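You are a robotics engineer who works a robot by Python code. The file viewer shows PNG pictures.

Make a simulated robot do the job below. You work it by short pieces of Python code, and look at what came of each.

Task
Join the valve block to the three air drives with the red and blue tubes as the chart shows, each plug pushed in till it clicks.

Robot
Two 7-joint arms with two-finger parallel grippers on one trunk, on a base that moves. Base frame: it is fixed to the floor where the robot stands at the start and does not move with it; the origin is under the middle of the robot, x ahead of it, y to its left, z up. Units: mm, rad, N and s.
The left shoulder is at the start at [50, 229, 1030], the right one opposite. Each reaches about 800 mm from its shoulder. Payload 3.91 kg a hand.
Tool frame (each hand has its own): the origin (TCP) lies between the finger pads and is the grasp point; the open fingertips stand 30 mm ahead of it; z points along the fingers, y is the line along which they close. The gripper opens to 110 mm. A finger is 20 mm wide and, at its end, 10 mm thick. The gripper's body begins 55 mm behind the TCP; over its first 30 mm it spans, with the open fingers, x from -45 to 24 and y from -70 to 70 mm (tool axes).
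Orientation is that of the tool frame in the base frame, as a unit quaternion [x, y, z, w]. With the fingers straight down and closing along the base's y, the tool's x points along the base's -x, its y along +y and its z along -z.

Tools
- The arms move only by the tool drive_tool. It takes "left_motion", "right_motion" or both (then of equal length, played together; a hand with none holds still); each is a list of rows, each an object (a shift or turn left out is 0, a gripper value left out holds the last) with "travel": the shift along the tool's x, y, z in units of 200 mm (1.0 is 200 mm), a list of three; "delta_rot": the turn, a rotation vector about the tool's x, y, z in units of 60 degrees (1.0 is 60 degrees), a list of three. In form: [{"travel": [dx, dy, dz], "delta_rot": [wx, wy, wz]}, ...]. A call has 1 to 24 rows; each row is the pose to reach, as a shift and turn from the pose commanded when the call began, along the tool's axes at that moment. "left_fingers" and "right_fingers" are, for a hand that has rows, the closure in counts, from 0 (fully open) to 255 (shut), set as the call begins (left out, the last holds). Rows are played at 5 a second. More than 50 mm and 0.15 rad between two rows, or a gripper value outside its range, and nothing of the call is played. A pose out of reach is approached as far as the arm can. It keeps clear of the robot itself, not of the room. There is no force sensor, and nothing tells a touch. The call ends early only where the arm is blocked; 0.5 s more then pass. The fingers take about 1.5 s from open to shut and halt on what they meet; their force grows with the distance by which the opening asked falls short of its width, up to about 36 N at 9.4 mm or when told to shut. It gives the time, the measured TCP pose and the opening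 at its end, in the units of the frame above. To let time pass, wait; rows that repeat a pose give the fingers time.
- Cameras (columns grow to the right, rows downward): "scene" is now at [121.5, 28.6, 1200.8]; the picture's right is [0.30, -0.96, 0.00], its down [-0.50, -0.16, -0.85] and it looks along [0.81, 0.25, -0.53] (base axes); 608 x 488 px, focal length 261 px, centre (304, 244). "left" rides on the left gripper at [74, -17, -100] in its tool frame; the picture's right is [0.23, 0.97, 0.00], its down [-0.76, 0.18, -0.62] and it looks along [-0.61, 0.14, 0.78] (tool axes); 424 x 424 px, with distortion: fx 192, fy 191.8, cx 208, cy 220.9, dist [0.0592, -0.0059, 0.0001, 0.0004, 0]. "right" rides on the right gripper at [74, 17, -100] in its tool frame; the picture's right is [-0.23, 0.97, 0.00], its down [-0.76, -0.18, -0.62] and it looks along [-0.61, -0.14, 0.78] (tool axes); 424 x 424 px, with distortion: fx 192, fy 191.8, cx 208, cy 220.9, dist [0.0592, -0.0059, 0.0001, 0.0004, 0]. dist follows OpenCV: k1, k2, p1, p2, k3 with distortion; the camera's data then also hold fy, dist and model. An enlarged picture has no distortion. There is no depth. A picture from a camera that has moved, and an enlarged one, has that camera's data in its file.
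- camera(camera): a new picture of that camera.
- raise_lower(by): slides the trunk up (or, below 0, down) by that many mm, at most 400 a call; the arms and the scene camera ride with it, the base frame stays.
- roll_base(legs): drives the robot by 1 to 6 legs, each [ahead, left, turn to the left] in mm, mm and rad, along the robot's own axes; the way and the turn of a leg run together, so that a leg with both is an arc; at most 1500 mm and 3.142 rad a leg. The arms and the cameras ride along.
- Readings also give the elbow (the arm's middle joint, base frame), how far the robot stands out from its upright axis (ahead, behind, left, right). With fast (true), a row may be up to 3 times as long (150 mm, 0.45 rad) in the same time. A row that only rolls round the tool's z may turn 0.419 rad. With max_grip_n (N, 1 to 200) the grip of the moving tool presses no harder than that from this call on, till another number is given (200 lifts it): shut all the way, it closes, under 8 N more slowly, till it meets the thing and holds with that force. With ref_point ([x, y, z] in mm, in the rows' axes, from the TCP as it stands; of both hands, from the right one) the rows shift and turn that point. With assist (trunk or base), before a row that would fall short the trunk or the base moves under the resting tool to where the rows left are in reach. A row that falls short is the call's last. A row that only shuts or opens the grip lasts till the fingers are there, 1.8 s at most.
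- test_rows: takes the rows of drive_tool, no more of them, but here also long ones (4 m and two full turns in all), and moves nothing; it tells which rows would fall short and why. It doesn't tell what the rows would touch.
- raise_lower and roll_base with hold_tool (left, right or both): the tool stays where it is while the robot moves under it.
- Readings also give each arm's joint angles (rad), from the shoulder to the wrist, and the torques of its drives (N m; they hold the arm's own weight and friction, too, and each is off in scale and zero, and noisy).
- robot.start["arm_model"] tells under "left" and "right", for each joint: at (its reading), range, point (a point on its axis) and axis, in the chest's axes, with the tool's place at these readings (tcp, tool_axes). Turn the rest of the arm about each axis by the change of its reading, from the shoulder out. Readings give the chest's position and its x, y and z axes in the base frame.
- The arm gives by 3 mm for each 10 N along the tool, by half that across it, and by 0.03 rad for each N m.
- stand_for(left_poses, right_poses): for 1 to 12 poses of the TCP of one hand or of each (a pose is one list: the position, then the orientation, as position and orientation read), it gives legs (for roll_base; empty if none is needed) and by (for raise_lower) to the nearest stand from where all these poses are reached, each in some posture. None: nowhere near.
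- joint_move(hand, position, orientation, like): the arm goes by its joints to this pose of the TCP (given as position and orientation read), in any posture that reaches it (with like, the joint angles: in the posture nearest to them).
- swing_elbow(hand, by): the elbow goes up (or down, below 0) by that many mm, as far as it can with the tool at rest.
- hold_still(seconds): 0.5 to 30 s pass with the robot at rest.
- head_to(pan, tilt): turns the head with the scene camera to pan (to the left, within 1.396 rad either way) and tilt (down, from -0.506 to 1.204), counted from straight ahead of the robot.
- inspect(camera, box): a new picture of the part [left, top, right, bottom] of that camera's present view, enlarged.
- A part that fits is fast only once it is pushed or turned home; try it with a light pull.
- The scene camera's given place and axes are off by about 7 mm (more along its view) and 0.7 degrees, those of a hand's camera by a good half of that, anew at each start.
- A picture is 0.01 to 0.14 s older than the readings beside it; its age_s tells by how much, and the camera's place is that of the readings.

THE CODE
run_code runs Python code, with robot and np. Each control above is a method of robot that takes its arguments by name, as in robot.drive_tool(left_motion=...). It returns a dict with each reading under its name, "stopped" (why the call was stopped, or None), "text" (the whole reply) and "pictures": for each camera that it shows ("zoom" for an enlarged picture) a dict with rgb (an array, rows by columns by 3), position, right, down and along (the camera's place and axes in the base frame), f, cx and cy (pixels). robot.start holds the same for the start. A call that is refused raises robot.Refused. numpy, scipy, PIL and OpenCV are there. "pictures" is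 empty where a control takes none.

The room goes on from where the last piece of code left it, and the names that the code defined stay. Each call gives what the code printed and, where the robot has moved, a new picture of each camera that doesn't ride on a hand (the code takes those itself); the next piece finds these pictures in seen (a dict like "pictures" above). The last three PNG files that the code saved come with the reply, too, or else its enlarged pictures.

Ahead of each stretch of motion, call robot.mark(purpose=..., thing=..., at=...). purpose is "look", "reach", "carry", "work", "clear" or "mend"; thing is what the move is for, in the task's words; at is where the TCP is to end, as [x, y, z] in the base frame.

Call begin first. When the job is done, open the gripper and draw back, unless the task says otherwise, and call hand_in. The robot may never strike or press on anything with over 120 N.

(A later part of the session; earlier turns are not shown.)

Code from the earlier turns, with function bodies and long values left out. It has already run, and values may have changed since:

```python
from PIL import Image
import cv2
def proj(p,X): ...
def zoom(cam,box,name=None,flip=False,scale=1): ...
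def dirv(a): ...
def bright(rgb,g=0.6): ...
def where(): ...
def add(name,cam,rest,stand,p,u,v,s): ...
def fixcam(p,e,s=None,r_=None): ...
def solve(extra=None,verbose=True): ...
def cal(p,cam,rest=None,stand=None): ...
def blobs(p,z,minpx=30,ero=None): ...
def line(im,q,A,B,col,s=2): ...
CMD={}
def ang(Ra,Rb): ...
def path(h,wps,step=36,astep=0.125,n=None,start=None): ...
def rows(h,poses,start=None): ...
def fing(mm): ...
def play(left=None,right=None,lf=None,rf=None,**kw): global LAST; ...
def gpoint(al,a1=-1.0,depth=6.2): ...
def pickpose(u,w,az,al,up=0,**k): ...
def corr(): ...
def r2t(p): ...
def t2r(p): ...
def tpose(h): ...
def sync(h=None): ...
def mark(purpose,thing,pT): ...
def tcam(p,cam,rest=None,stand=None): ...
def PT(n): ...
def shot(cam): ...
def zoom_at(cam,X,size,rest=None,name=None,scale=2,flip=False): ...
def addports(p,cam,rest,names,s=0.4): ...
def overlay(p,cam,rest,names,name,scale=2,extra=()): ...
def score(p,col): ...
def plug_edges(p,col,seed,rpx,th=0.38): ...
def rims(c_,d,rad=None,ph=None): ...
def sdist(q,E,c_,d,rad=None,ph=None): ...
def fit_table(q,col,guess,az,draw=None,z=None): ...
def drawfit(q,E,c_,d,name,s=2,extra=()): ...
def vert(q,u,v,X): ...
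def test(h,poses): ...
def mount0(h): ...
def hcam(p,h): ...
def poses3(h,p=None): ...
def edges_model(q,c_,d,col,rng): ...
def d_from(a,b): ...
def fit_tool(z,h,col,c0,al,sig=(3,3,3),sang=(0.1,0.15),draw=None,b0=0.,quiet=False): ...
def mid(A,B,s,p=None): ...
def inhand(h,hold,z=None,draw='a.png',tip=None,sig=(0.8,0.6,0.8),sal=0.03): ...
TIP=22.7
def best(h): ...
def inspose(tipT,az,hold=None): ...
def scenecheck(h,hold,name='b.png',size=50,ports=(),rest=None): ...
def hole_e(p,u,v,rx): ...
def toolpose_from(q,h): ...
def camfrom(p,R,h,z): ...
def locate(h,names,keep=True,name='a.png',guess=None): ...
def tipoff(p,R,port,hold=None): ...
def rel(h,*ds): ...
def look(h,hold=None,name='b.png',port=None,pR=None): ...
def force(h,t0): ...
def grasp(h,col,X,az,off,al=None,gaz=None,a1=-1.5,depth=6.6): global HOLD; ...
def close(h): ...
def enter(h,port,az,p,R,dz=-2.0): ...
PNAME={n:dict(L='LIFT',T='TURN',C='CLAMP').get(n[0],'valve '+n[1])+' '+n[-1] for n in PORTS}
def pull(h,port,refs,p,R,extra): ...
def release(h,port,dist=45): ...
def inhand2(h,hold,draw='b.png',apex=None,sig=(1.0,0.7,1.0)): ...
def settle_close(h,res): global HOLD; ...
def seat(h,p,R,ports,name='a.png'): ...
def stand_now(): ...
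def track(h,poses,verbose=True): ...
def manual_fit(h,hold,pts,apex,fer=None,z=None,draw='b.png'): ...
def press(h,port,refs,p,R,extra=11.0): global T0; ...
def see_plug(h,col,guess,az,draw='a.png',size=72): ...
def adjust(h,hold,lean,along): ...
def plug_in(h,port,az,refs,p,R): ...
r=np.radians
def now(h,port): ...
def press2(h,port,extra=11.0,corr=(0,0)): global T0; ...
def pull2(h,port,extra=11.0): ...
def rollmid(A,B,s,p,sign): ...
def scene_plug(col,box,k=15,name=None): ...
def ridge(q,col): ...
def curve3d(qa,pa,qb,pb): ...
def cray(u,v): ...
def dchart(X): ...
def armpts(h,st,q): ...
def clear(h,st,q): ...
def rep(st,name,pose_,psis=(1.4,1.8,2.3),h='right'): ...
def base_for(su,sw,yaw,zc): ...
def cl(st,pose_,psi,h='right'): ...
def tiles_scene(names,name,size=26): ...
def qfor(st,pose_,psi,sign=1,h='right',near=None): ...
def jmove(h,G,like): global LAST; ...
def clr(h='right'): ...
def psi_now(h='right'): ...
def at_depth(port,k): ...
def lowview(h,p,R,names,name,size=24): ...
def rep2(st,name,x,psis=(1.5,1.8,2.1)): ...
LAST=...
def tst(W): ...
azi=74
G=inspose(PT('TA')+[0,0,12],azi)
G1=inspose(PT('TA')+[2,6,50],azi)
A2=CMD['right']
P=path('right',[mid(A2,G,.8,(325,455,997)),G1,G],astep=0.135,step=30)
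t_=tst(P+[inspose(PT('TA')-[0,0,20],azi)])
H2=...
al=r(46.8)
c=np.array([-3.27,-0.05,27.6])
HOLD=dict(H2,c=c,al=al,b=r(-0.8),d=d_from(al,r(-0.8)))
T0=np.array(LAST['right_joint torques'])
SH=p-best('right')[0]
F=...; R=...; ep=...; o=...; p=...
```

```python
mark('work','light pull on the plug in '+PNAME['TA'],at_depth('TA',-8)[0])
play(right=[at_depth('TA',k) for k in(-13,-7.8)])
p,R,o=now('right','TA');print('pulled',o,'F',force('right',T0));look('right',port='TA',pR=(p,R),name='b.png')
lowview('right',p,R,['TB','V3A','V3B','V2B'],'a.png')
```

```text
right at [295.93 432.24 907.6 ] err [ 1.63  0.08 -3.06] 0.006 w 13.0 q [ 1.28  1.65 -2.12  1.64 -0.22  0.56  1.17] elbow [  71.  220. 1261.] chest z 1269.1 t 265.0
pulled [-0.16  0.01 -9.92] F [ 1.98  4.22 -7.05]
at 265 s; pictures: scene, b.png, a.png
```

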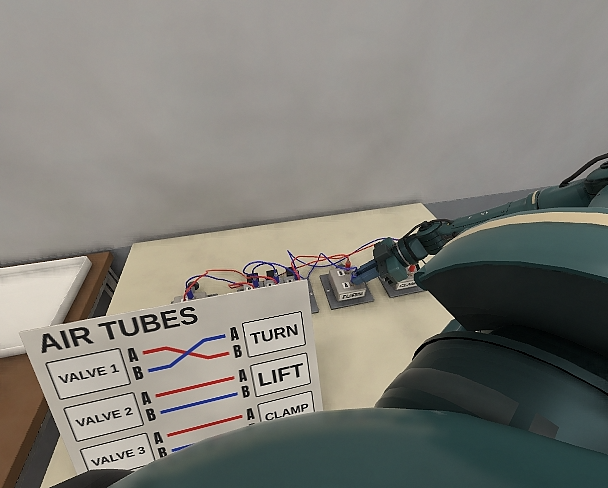

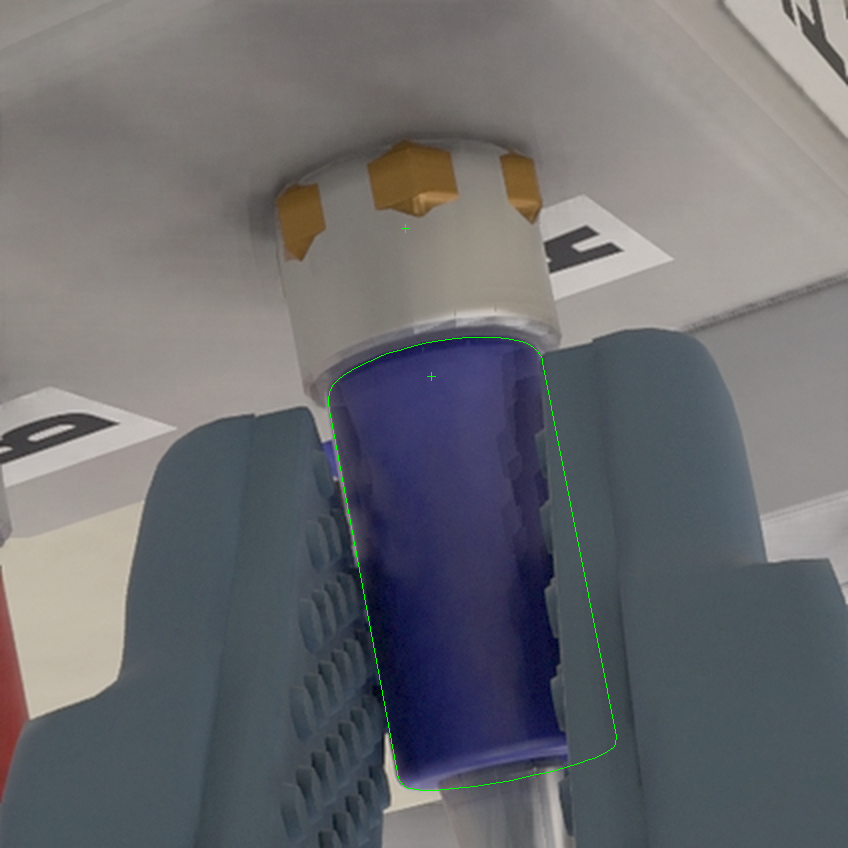

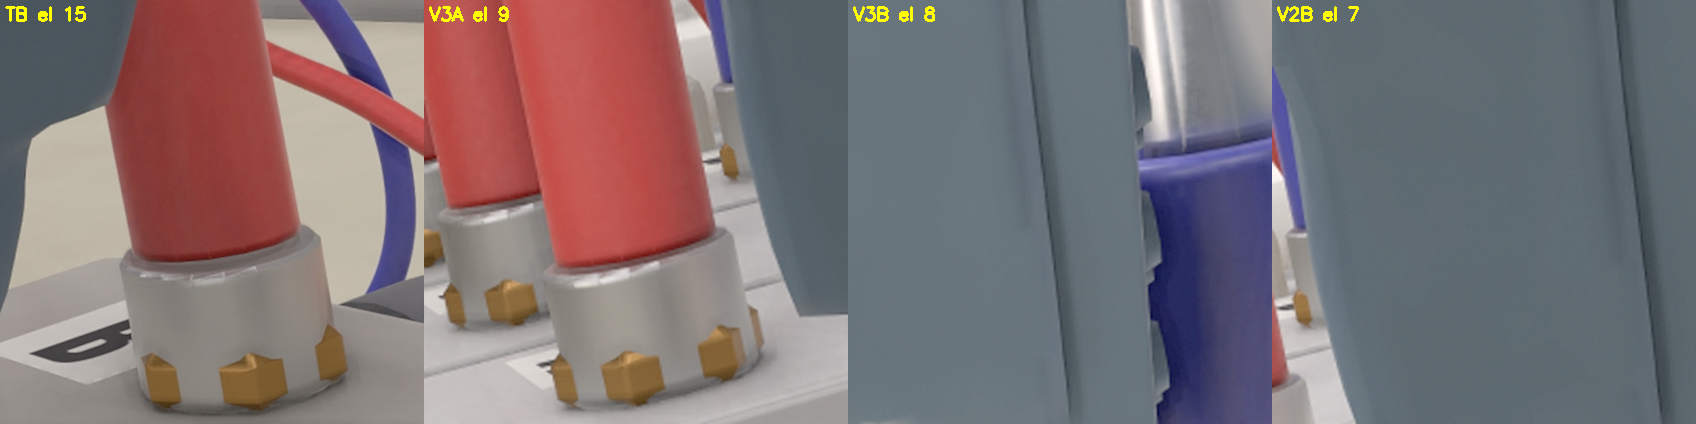

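```python
play(right=release('right','TA'),rf=30)
p,R=best('right');p=p+SH
lowview('right',p,R,['TA','TB','V3B','V2B'],'a.png')
s=shot('right');Image.fromarray(bright(s['rgb'])).resize((848,848),Image.LANCZOS).save('b.png')
HC=dict(HOLD,al=r(45),b=0.,d=d_from(r(45),0),c=gpoint(r(45),-4.0,8.0)+[0,0.2,0])
A1=CMD['right']
for a_ in(20,35,45,55):
    G=inspose(PT('CA')+[0,0,-9],a_,HC);Gb=(G[0]-40*G[1][:,2],G[1])
    W=[mid(A1,Gb,.25,(250,380,975)),mid(A1,Gb,.75,(235,290,975)),Gb,G,(G[0]-[0,0,9],G[1])]
    print(a_,tst(path('right',W,n=20)))
```

```text
right at [286.41 402.05 939.3 ] err [ 0.77  1.63 -0.06] 0.003 w 30.1 q [ 1.26  1.77 -2.02  1.67 -0.33  0.67  1.25] elbow [  39.  207. 1276.] chest z 1268.9 t 266.4
20 ok
35 ok
45 ok
55 ok
at 266 s; pictures: scene, a.png, b.png
```

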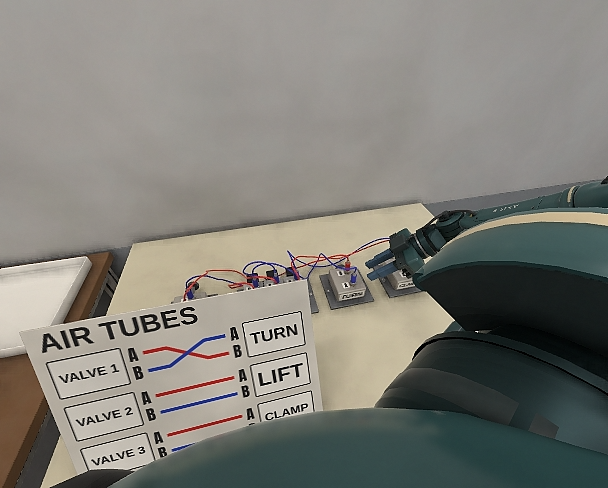

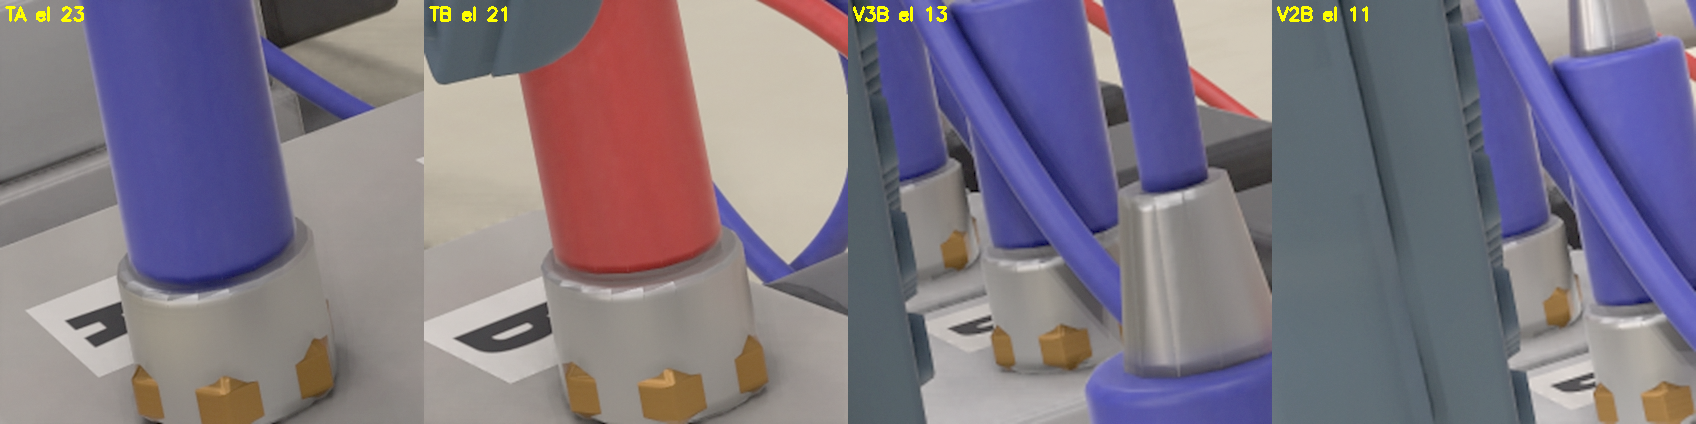

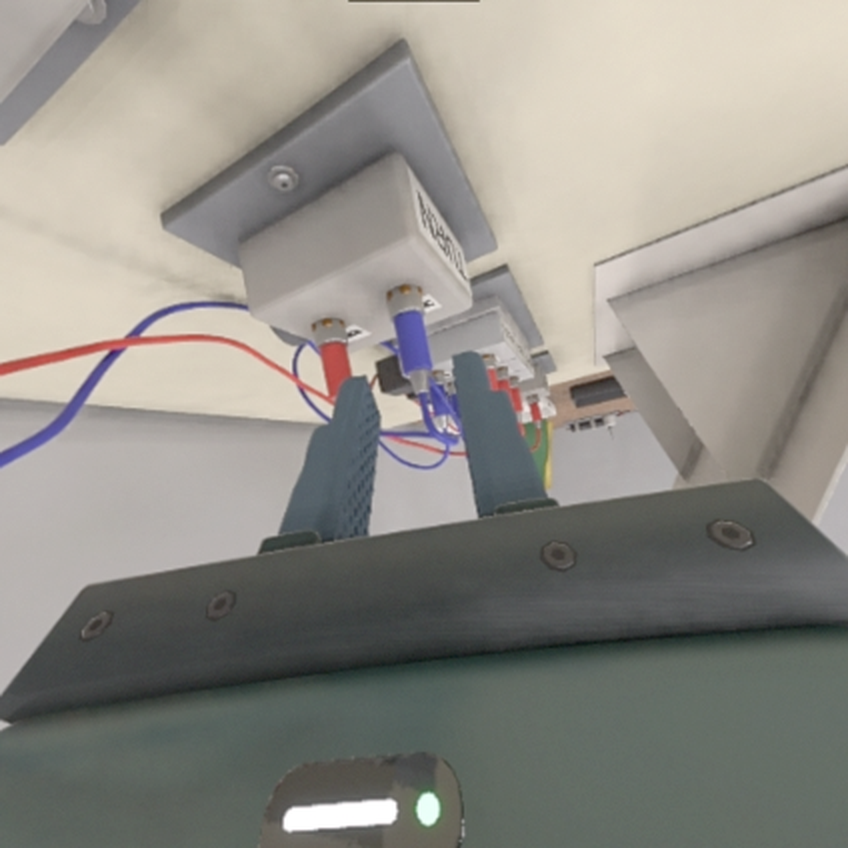

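```python
def unwrap(cam,n,p=None,R=None,px=18):
    X=PT(n)
    if cam=='scene':
        f=tcam(shot('scene'),'scene');d=np.linalg.norm(X-f['position']);z=zoom_at('scene',X+[0,0,8],max(70*261/d,24));q=tcam(z,'scene')
    else:
        full=shot(cam);c=camfrom(p,R,cam,full);u,v=proj(c,X+[0,0,8]);d=np.linalg.norm(X-c['position']);sz=max(52*192/d,20)
        l,t=np.clip(u-sz/2,0,424-sz),np.clip(v-sz/2,0,424-sz);z=zoom(cam,[l,t,l+sz,t+sz]);q=camfrom(p,R,cam,z)
    a=q['position']-X;el=np.degrees(np.arctan2(a[2],np.hypot(a[0],a[1])));a[2]=0;a/=np.linalg.norm(a);b=np.cross([0,0,1.],a)
    xs=np.arange(-10,10,1/px);zs=np.arange(30,-14,-1/px);XX,ZZ=np.meshgrid(xs,zs);rr=7.0
    YY=np.sqrt(np.clip(rr**2-XX**2,0,None))
    Pw=X+XX[...,None]*b+YY[...,None]*a+ZZ[...,None]*[0,0,1.];uv=proj(q,Pw.reshape(-1,3)).reshape(*XX.shape,2).astype(np.float32)-.5
    im=cv2.remap(bright(q['rgb']),uv[...,0],uv[...,1],cv2.INTER_CUBIC)
    for k in range(-12,30,2): cv2.line(im,(0,int((30-k)*px)),(14 if k not in(0,26) else 36,int((30-k)*px)),(0,160,0),1)
    cv2.putText(im,'%s %.0f'%(n,el),(40,22),0,.7,(0,0,0),2);return im
UW={n:unwrap('right',n,p,R) for n in('TA','TB','V3B','V3A')}
Image.fromarray(np.hstack(list(UW.values()))).save('a.png')
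Image.fromarray(np.hstack([unwrap('scene',n) for n in('TA','TB','CB','CA')])).save('b.png')
```

```text
at 266 s; pictures: a.png, b.png
```

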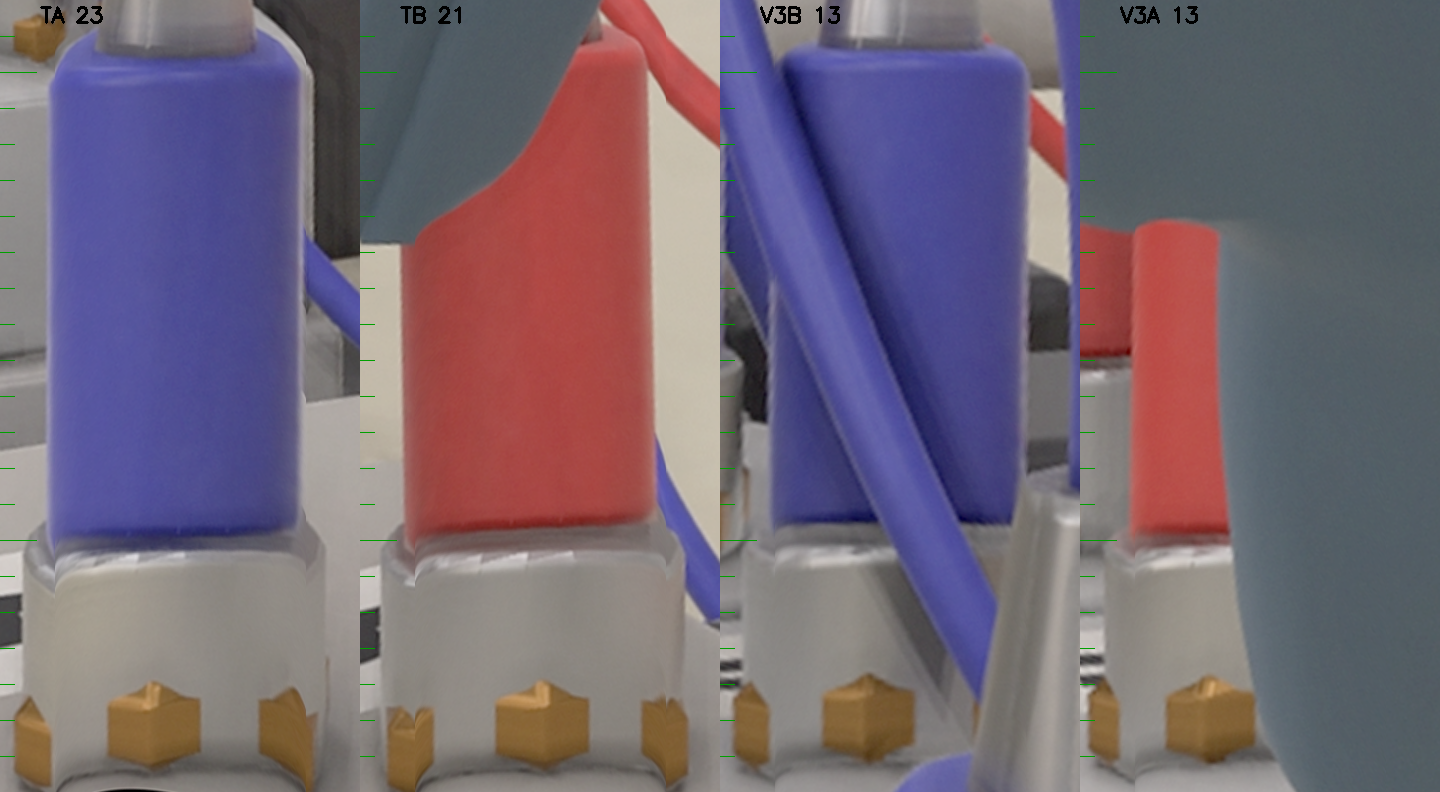

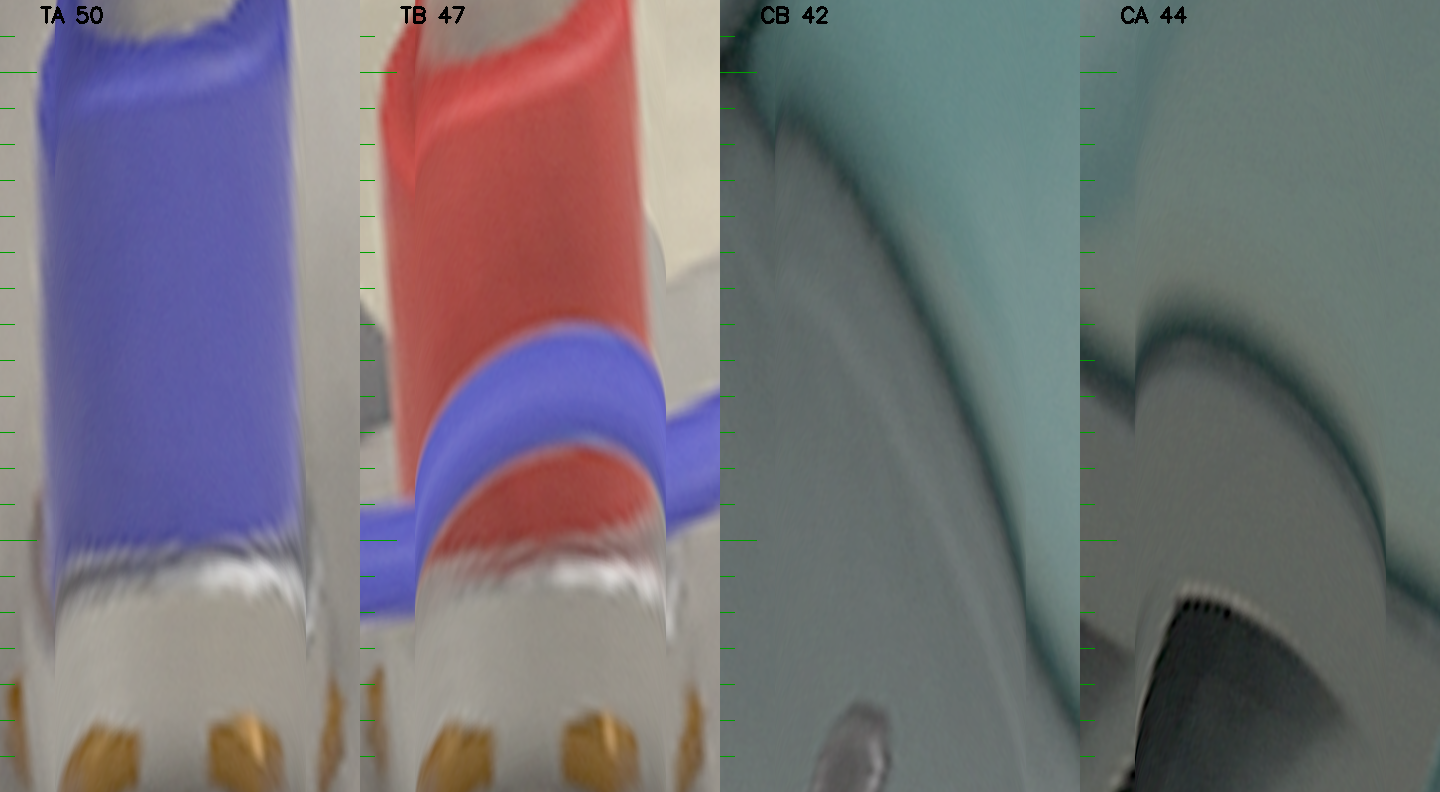

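```python
azi=48;HOLD=dict(HC,col='red');HOLD['tip']=HOLD['c']+TIP*HOLD['d']
G=inspose(PT('CA')+[0,0,-9],azi);Gb=(G[0]-36*G[1][:,2],G[1])
W=[mid(A1,Gb,.25,(250,375,968)),mid(A1,Gb,.75,(236,285,966)),Gb]
P=path('right',W,astep=0.12,step=34);print(len(P),tst(P+[G,(G[0]-[0,0,9],G[1])]))
mark('mend','plug of the red tube in CLAMP A (1 mm proud: press home)',G[0])
play(right=P);clr()
p,R=best('right')
lowview('right',p,R,['CA','CB'],'c.png')
Image.fromarray(np.hstack([unwrap('right',n,p,R) for n in('CA','CB')])).save('a.png')
s=shot('right');Image.fromarray(bright(s['rgb'])).resize((848,848),Image.LANCZOS).save('b.png')
```

```text
8 ok
right at [272.56 249.82 935.4 ] err [ 1.67 -0.33 -0.61] 0.005 w 30.1 q [ 1.43  2.   -2.22  1.5  -0.22  0.66  1.26] elbow [ -34.  190. 1274.] chest z 1270.4 t 268.5
clearance [253. 430. 406. 355.]
at 268 s; pictures: scene, c.png, a.png, b.png
```

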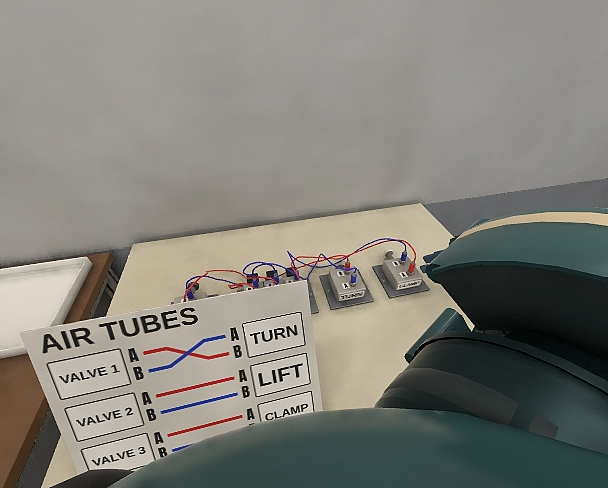

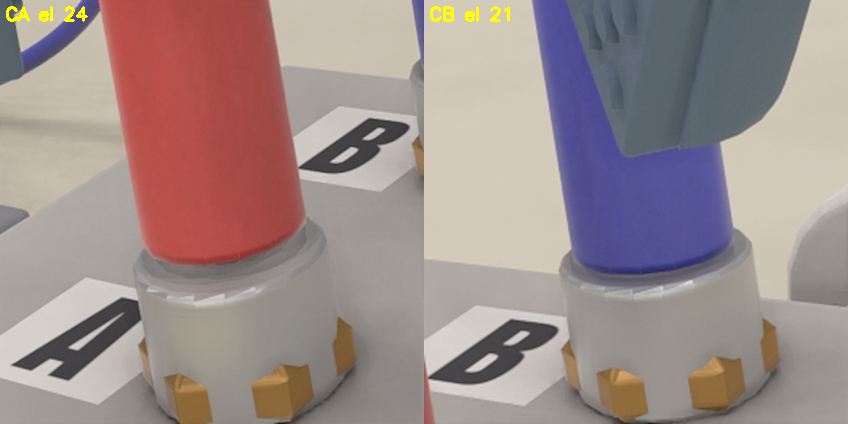

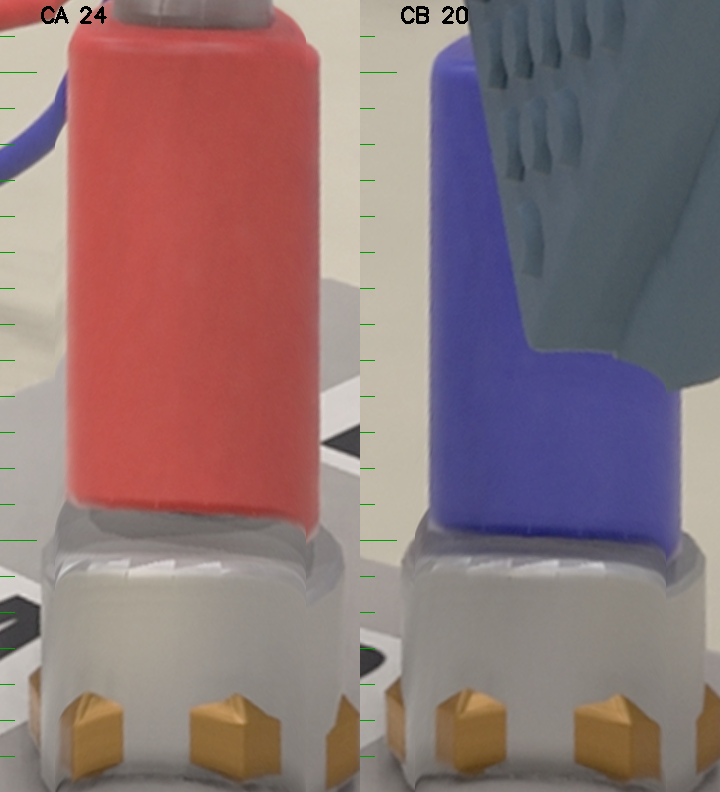

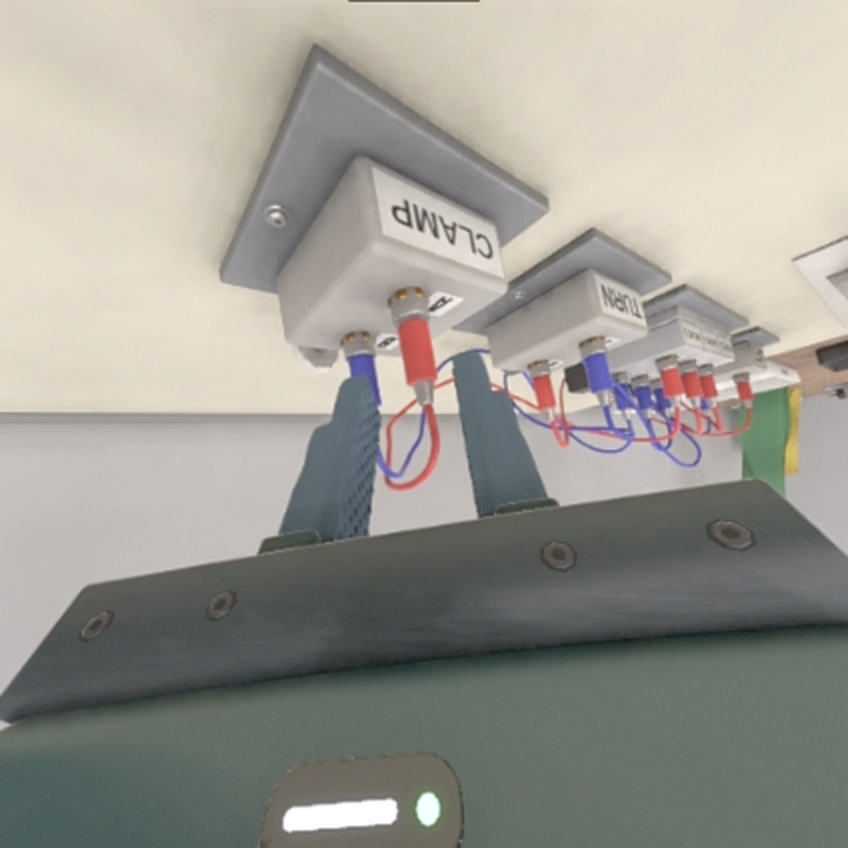

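```python
hh=dirv(azi);bb=np.array([hh[1],-hh[0],0]);SH=-(0.8*bb+[0,0,-0.5]);p=p+SH
ep=p-CMD['right'][0];eR=R@CMD['right'][1].T;print(ep)
Gc=at_depth('CA',-8.3)
play(right=path('right',[Gc],step=16))
p,R,o=now('right','CA');print(o);look('right',port='CA',pR=(p,R),name='b.png')
```

```text
[ 1.58  0.19 -0.64]
right at [286.33 268.23 910.1 ] err [-0.02 -0.65 -1.79] 0.003 w 30.1 q [ 1.52  1.92 -2.34  1.48 -0.15  0.58  1.22] elbow [ -10.  193. 1261.] chest z 1270.4 t 270.1
[-1.98 -0.11 -8.61]
at 270 s; pictures: scene, b.png
```

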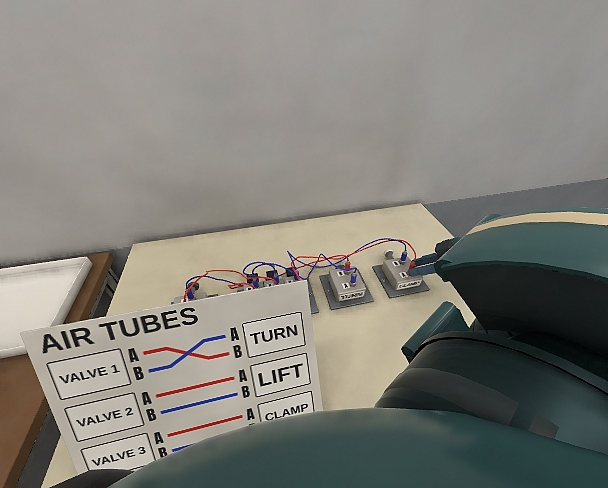

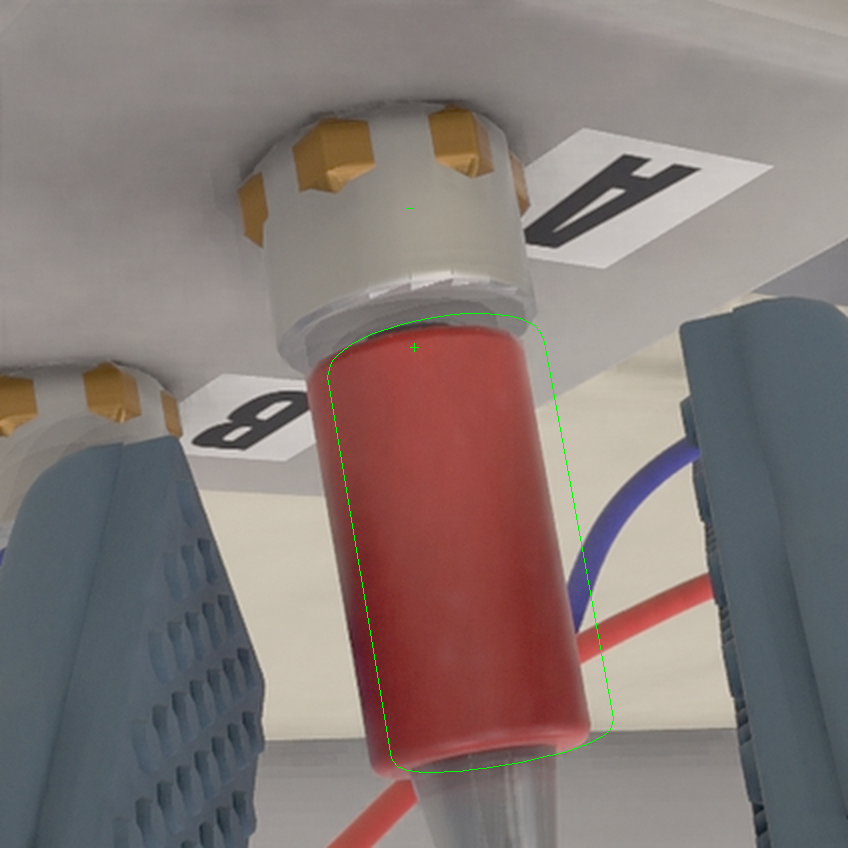

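```python
ep=ep+np.array([o[0],o[1],0])*0.85+[0,0,-0.4]
play(right=[at_depth('CA',-8.3)]*3,rf=0);T0=np.array(LAST['right_joint torques'])
p,R,o=now('right','CA');print('gripped',o);look('right',port='CA',pR=(p,R),name='c.png')
if 11.5<LAST['right_width']<14:
    play(right=[at_depth('CA',k) for k in(-12,-17,-21)])
    p,R,o=now('right','CA');print('pressed',o,'F',force('right',T0));look('right',port='CA',pR=(p,R),name='a.png')
```

```text
right at [288.67 268.45 911.2 ] err [ 0.64 -0.52 -1.09] 0.003 w 12.6 q [ 1.52  1.92 -2.34  1.48 -0.15  0.58  1.22] elbow [  -7.  192. 1264.] chest z 1270.4 t 270.8
gripped [ 0.23 -0.31 -7.93]
right at [288.4  267.88 908.9 ] err [ 0.37 -1.09  9.31] 0.020 w 12.6 q [ 1.58  1.92 -2.4   1.45 -0.1   0.6   1.17] elbow [ -10.  193. 1254.] chest z 1271.0 t 271.7
pressed [ 0.42 -0.07 -9.49] F [-4.64 -3.05 24.52]
at 272 s; pictures: scene, c.png, a.png
```

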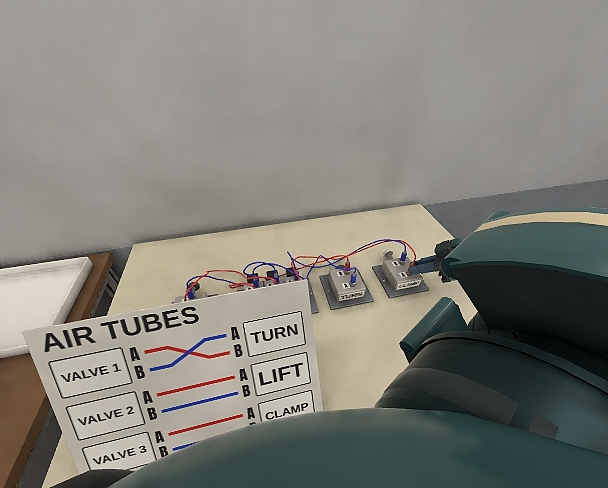

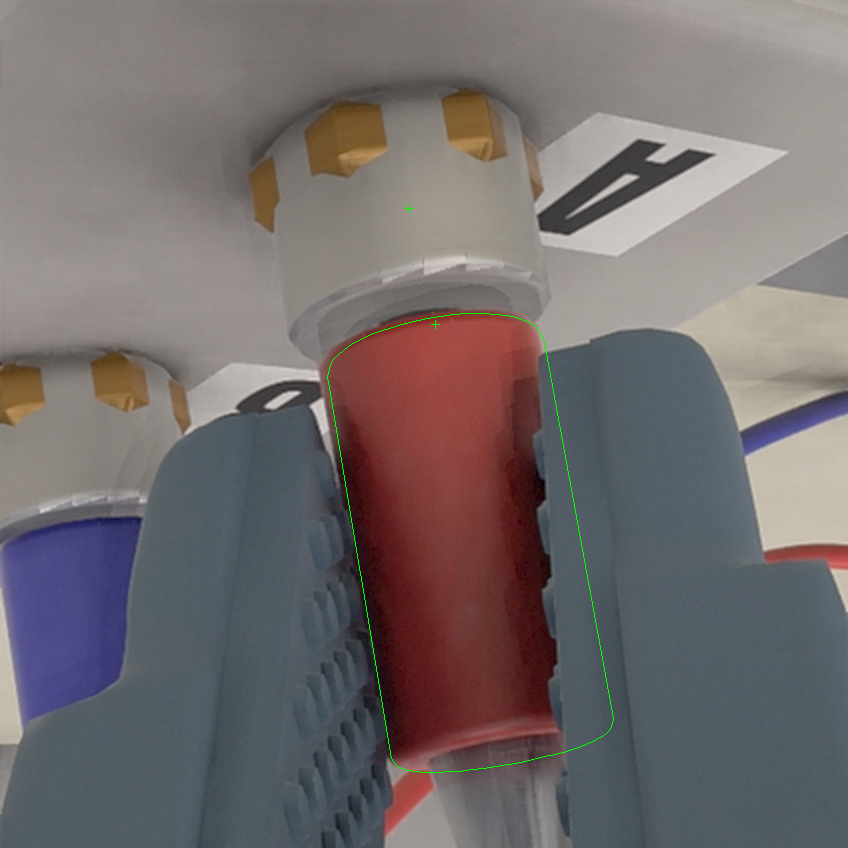

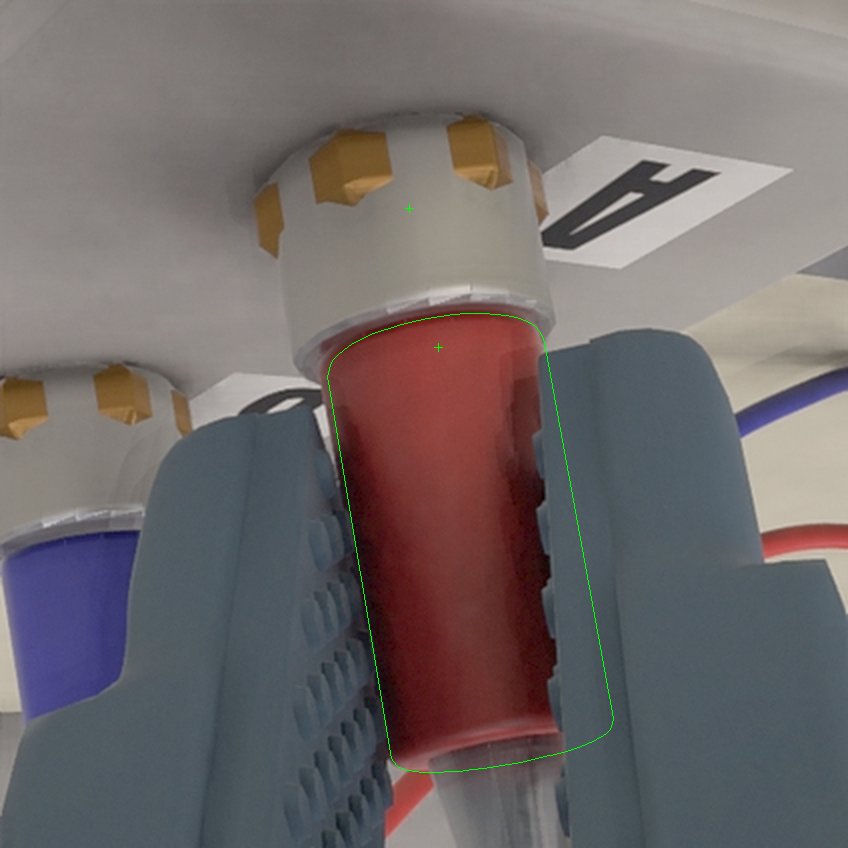

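```python
mark('work','light pull on the plug in '+PNAME['CA'],at_depth('CA',-8.6)[0])
play(right=[at_depth('CA',k) for k in(-14,-8.6)])
p,R,o=now('right','CA');print('pulled',o,'F',force('right',T0));z1=zoom('right',[168,150,240,222])
play(right=release('right','CA',dist=50),rf=30)
p,R=best('right');p=p+SH
Image.fromarray(np.hstack([unwrap('right',n,p,R) for n in('CA','CB','TA','TB')])).save('a.png')
lowview('right',p,R,['CA','CB','TA','TB','V3A','V3B','V2A','V2B'],'c.png')
Image.fromarray(bright(z1['rgb'])).resize((848,848),Image.LANCZOS).save('b.png')
```

```text
right at [288.74 269.05 909.  ] err [ 0.71  0.08 -2.99] 0.009 w 12.6 q [ 1.51  1.91 -2.34  1.47 -0.14  0.59  1.21] elbow [  -5.  194. 1261.] chest z 1270.6 t 272.6
pulled [-0.83  0.58 -9.66] F [-1.32  1.72 -5.27]
right at [265.52 240.59 945.5 ] err [ 1.33 -2.18  0.22] 0.005 w 30.9 q [ 1.4   2.04 -2.17  1.51 -0.25  0.68  1.28] elbow [ -44.  187. 1279.] chest z 1270.4 t 274.1
at 274 s; pictures: scene, a.png, c.png, b.png
```

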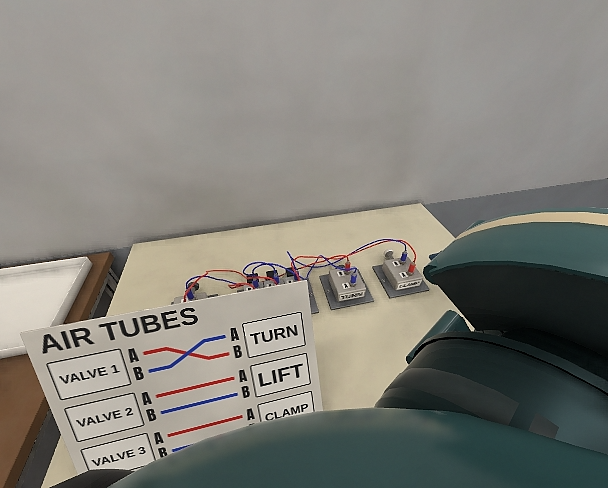

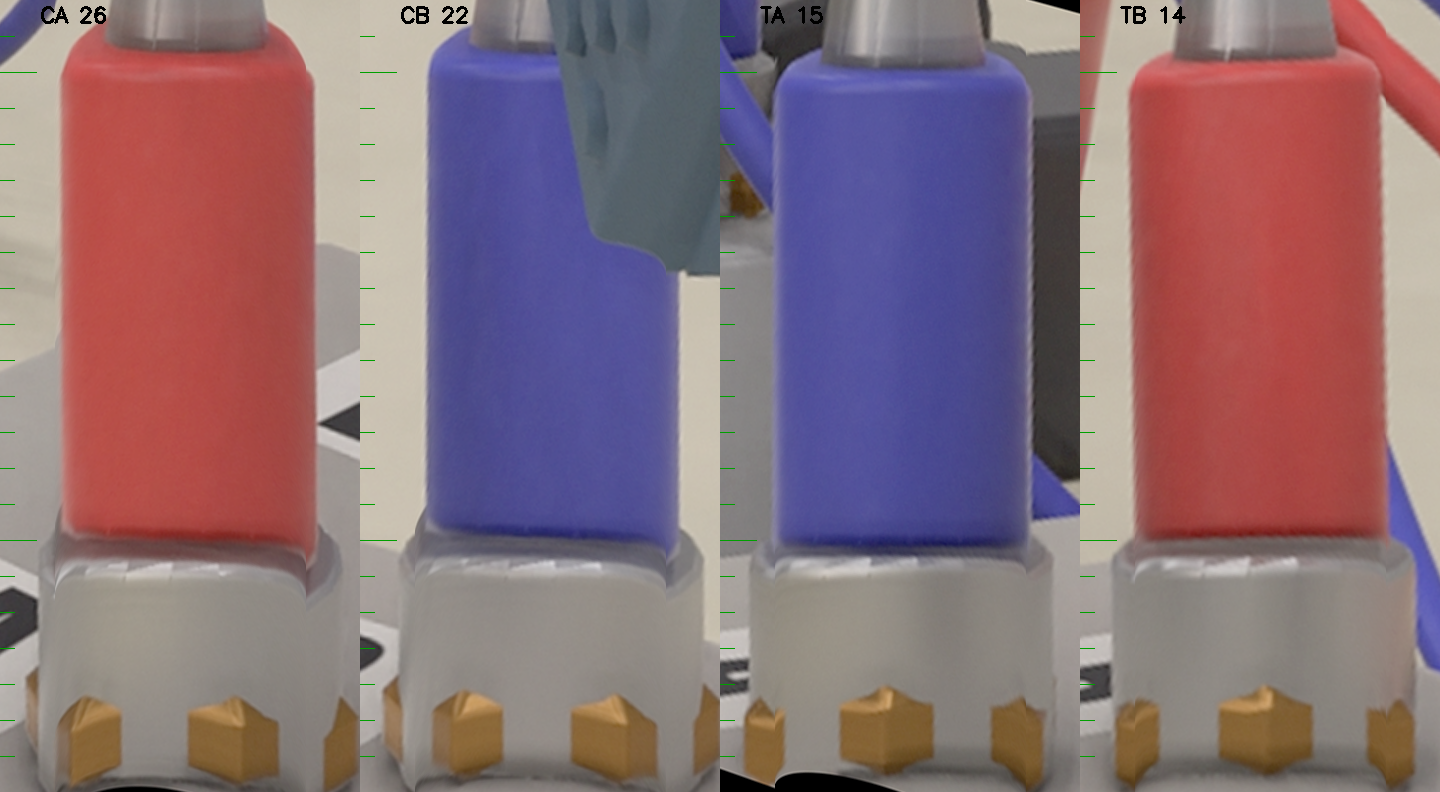

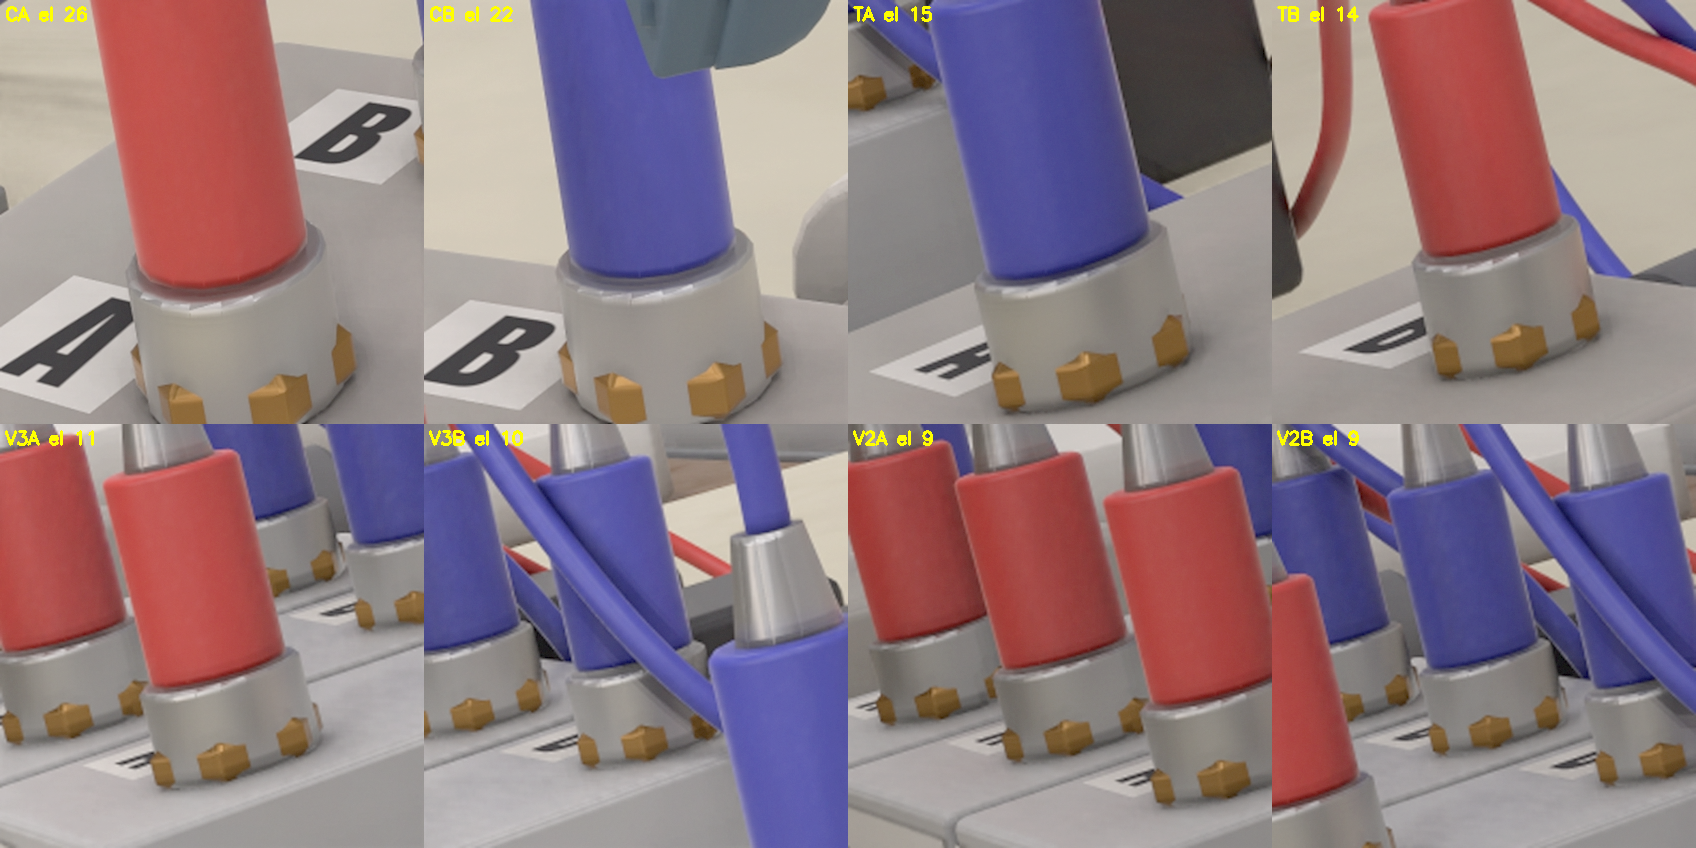

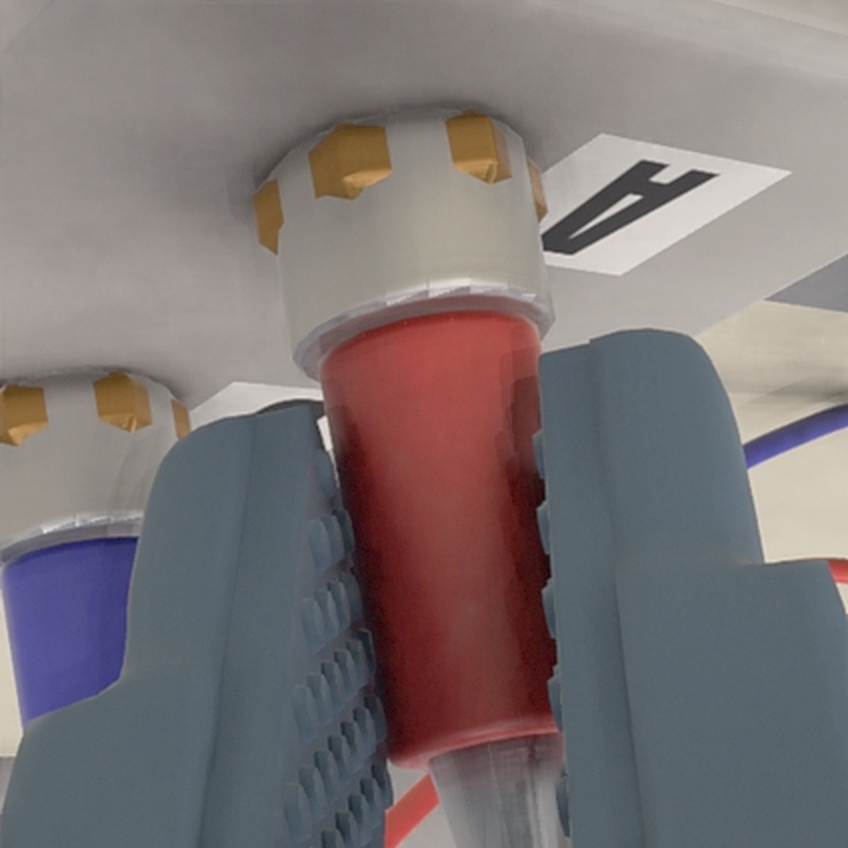

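```python
A=CMD['right'];G=(A[0]+[-45,-35,120],A[1])
P=path('right',[(A[0]+[-20,-18,30],A[1]),G],step=34);t_=tst(P);print(t_)
if t_=='ok':
    mark('clear','valve block, drives and tubes',G[0]);play(right=P,rf=110)
where()
z=zoom('scene',[160,205,440,345]);Image.fromarray(bright(z['rgb'])).resize((1520,int(1520*z['rgb'].shape[0]/z['rgb'].shape[1])),Image.LANCZOS).save('a.png')
s=shot('right');Image.fromarray(bright(s['rgb'])[::-1,::-1]).resize((1060,1060),Image.LANCZOS).save('b.png')
q=tcam(shot('scene'),'scene');print(proj(q,[[169,611,1084],[169,1036,1084]]))
z=zoom('right',[170,90,400,260]);Image.fromarray(bright(z['rgb'])[::-1,::-1]).resize((1060,1060),Image.LANCZOS).save('c.png')
```

```text
ok
right at [ 219.25  207.92 1063.9 ] err [ 0.05  0.15 -1.38] 0.004 w 109.8 q [ 1.11  2.32 -1.78  1.66 -0.3   0.89  1.42] elbow [-111.  205. 1348.] chest z 1268.5 t 275.8
robot uw [-220.69  680.42] chest [-215.83  678.12 1268.5 ] yaw 27.6 t 275.8 stopped None
  left [-220.89 1164.34 1252.8 ] w 109.6 q [ 0.98  1.95 -0.76  1.82  2.54 -1.95 -1.73] elbow [-485. 1127. 1335.]
  right [ 219.66  207.85 1063.9 ] w 109.8 q [ 1.11  2.32 -1.78  1.66 -0.3   0.89  1.42] elbow [-111.  205. 1348.]
[[307.47 278.98]
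 [ 17.35 330.52]]
at 276 s; pictures: scene, a.png, b.png, c.png
```

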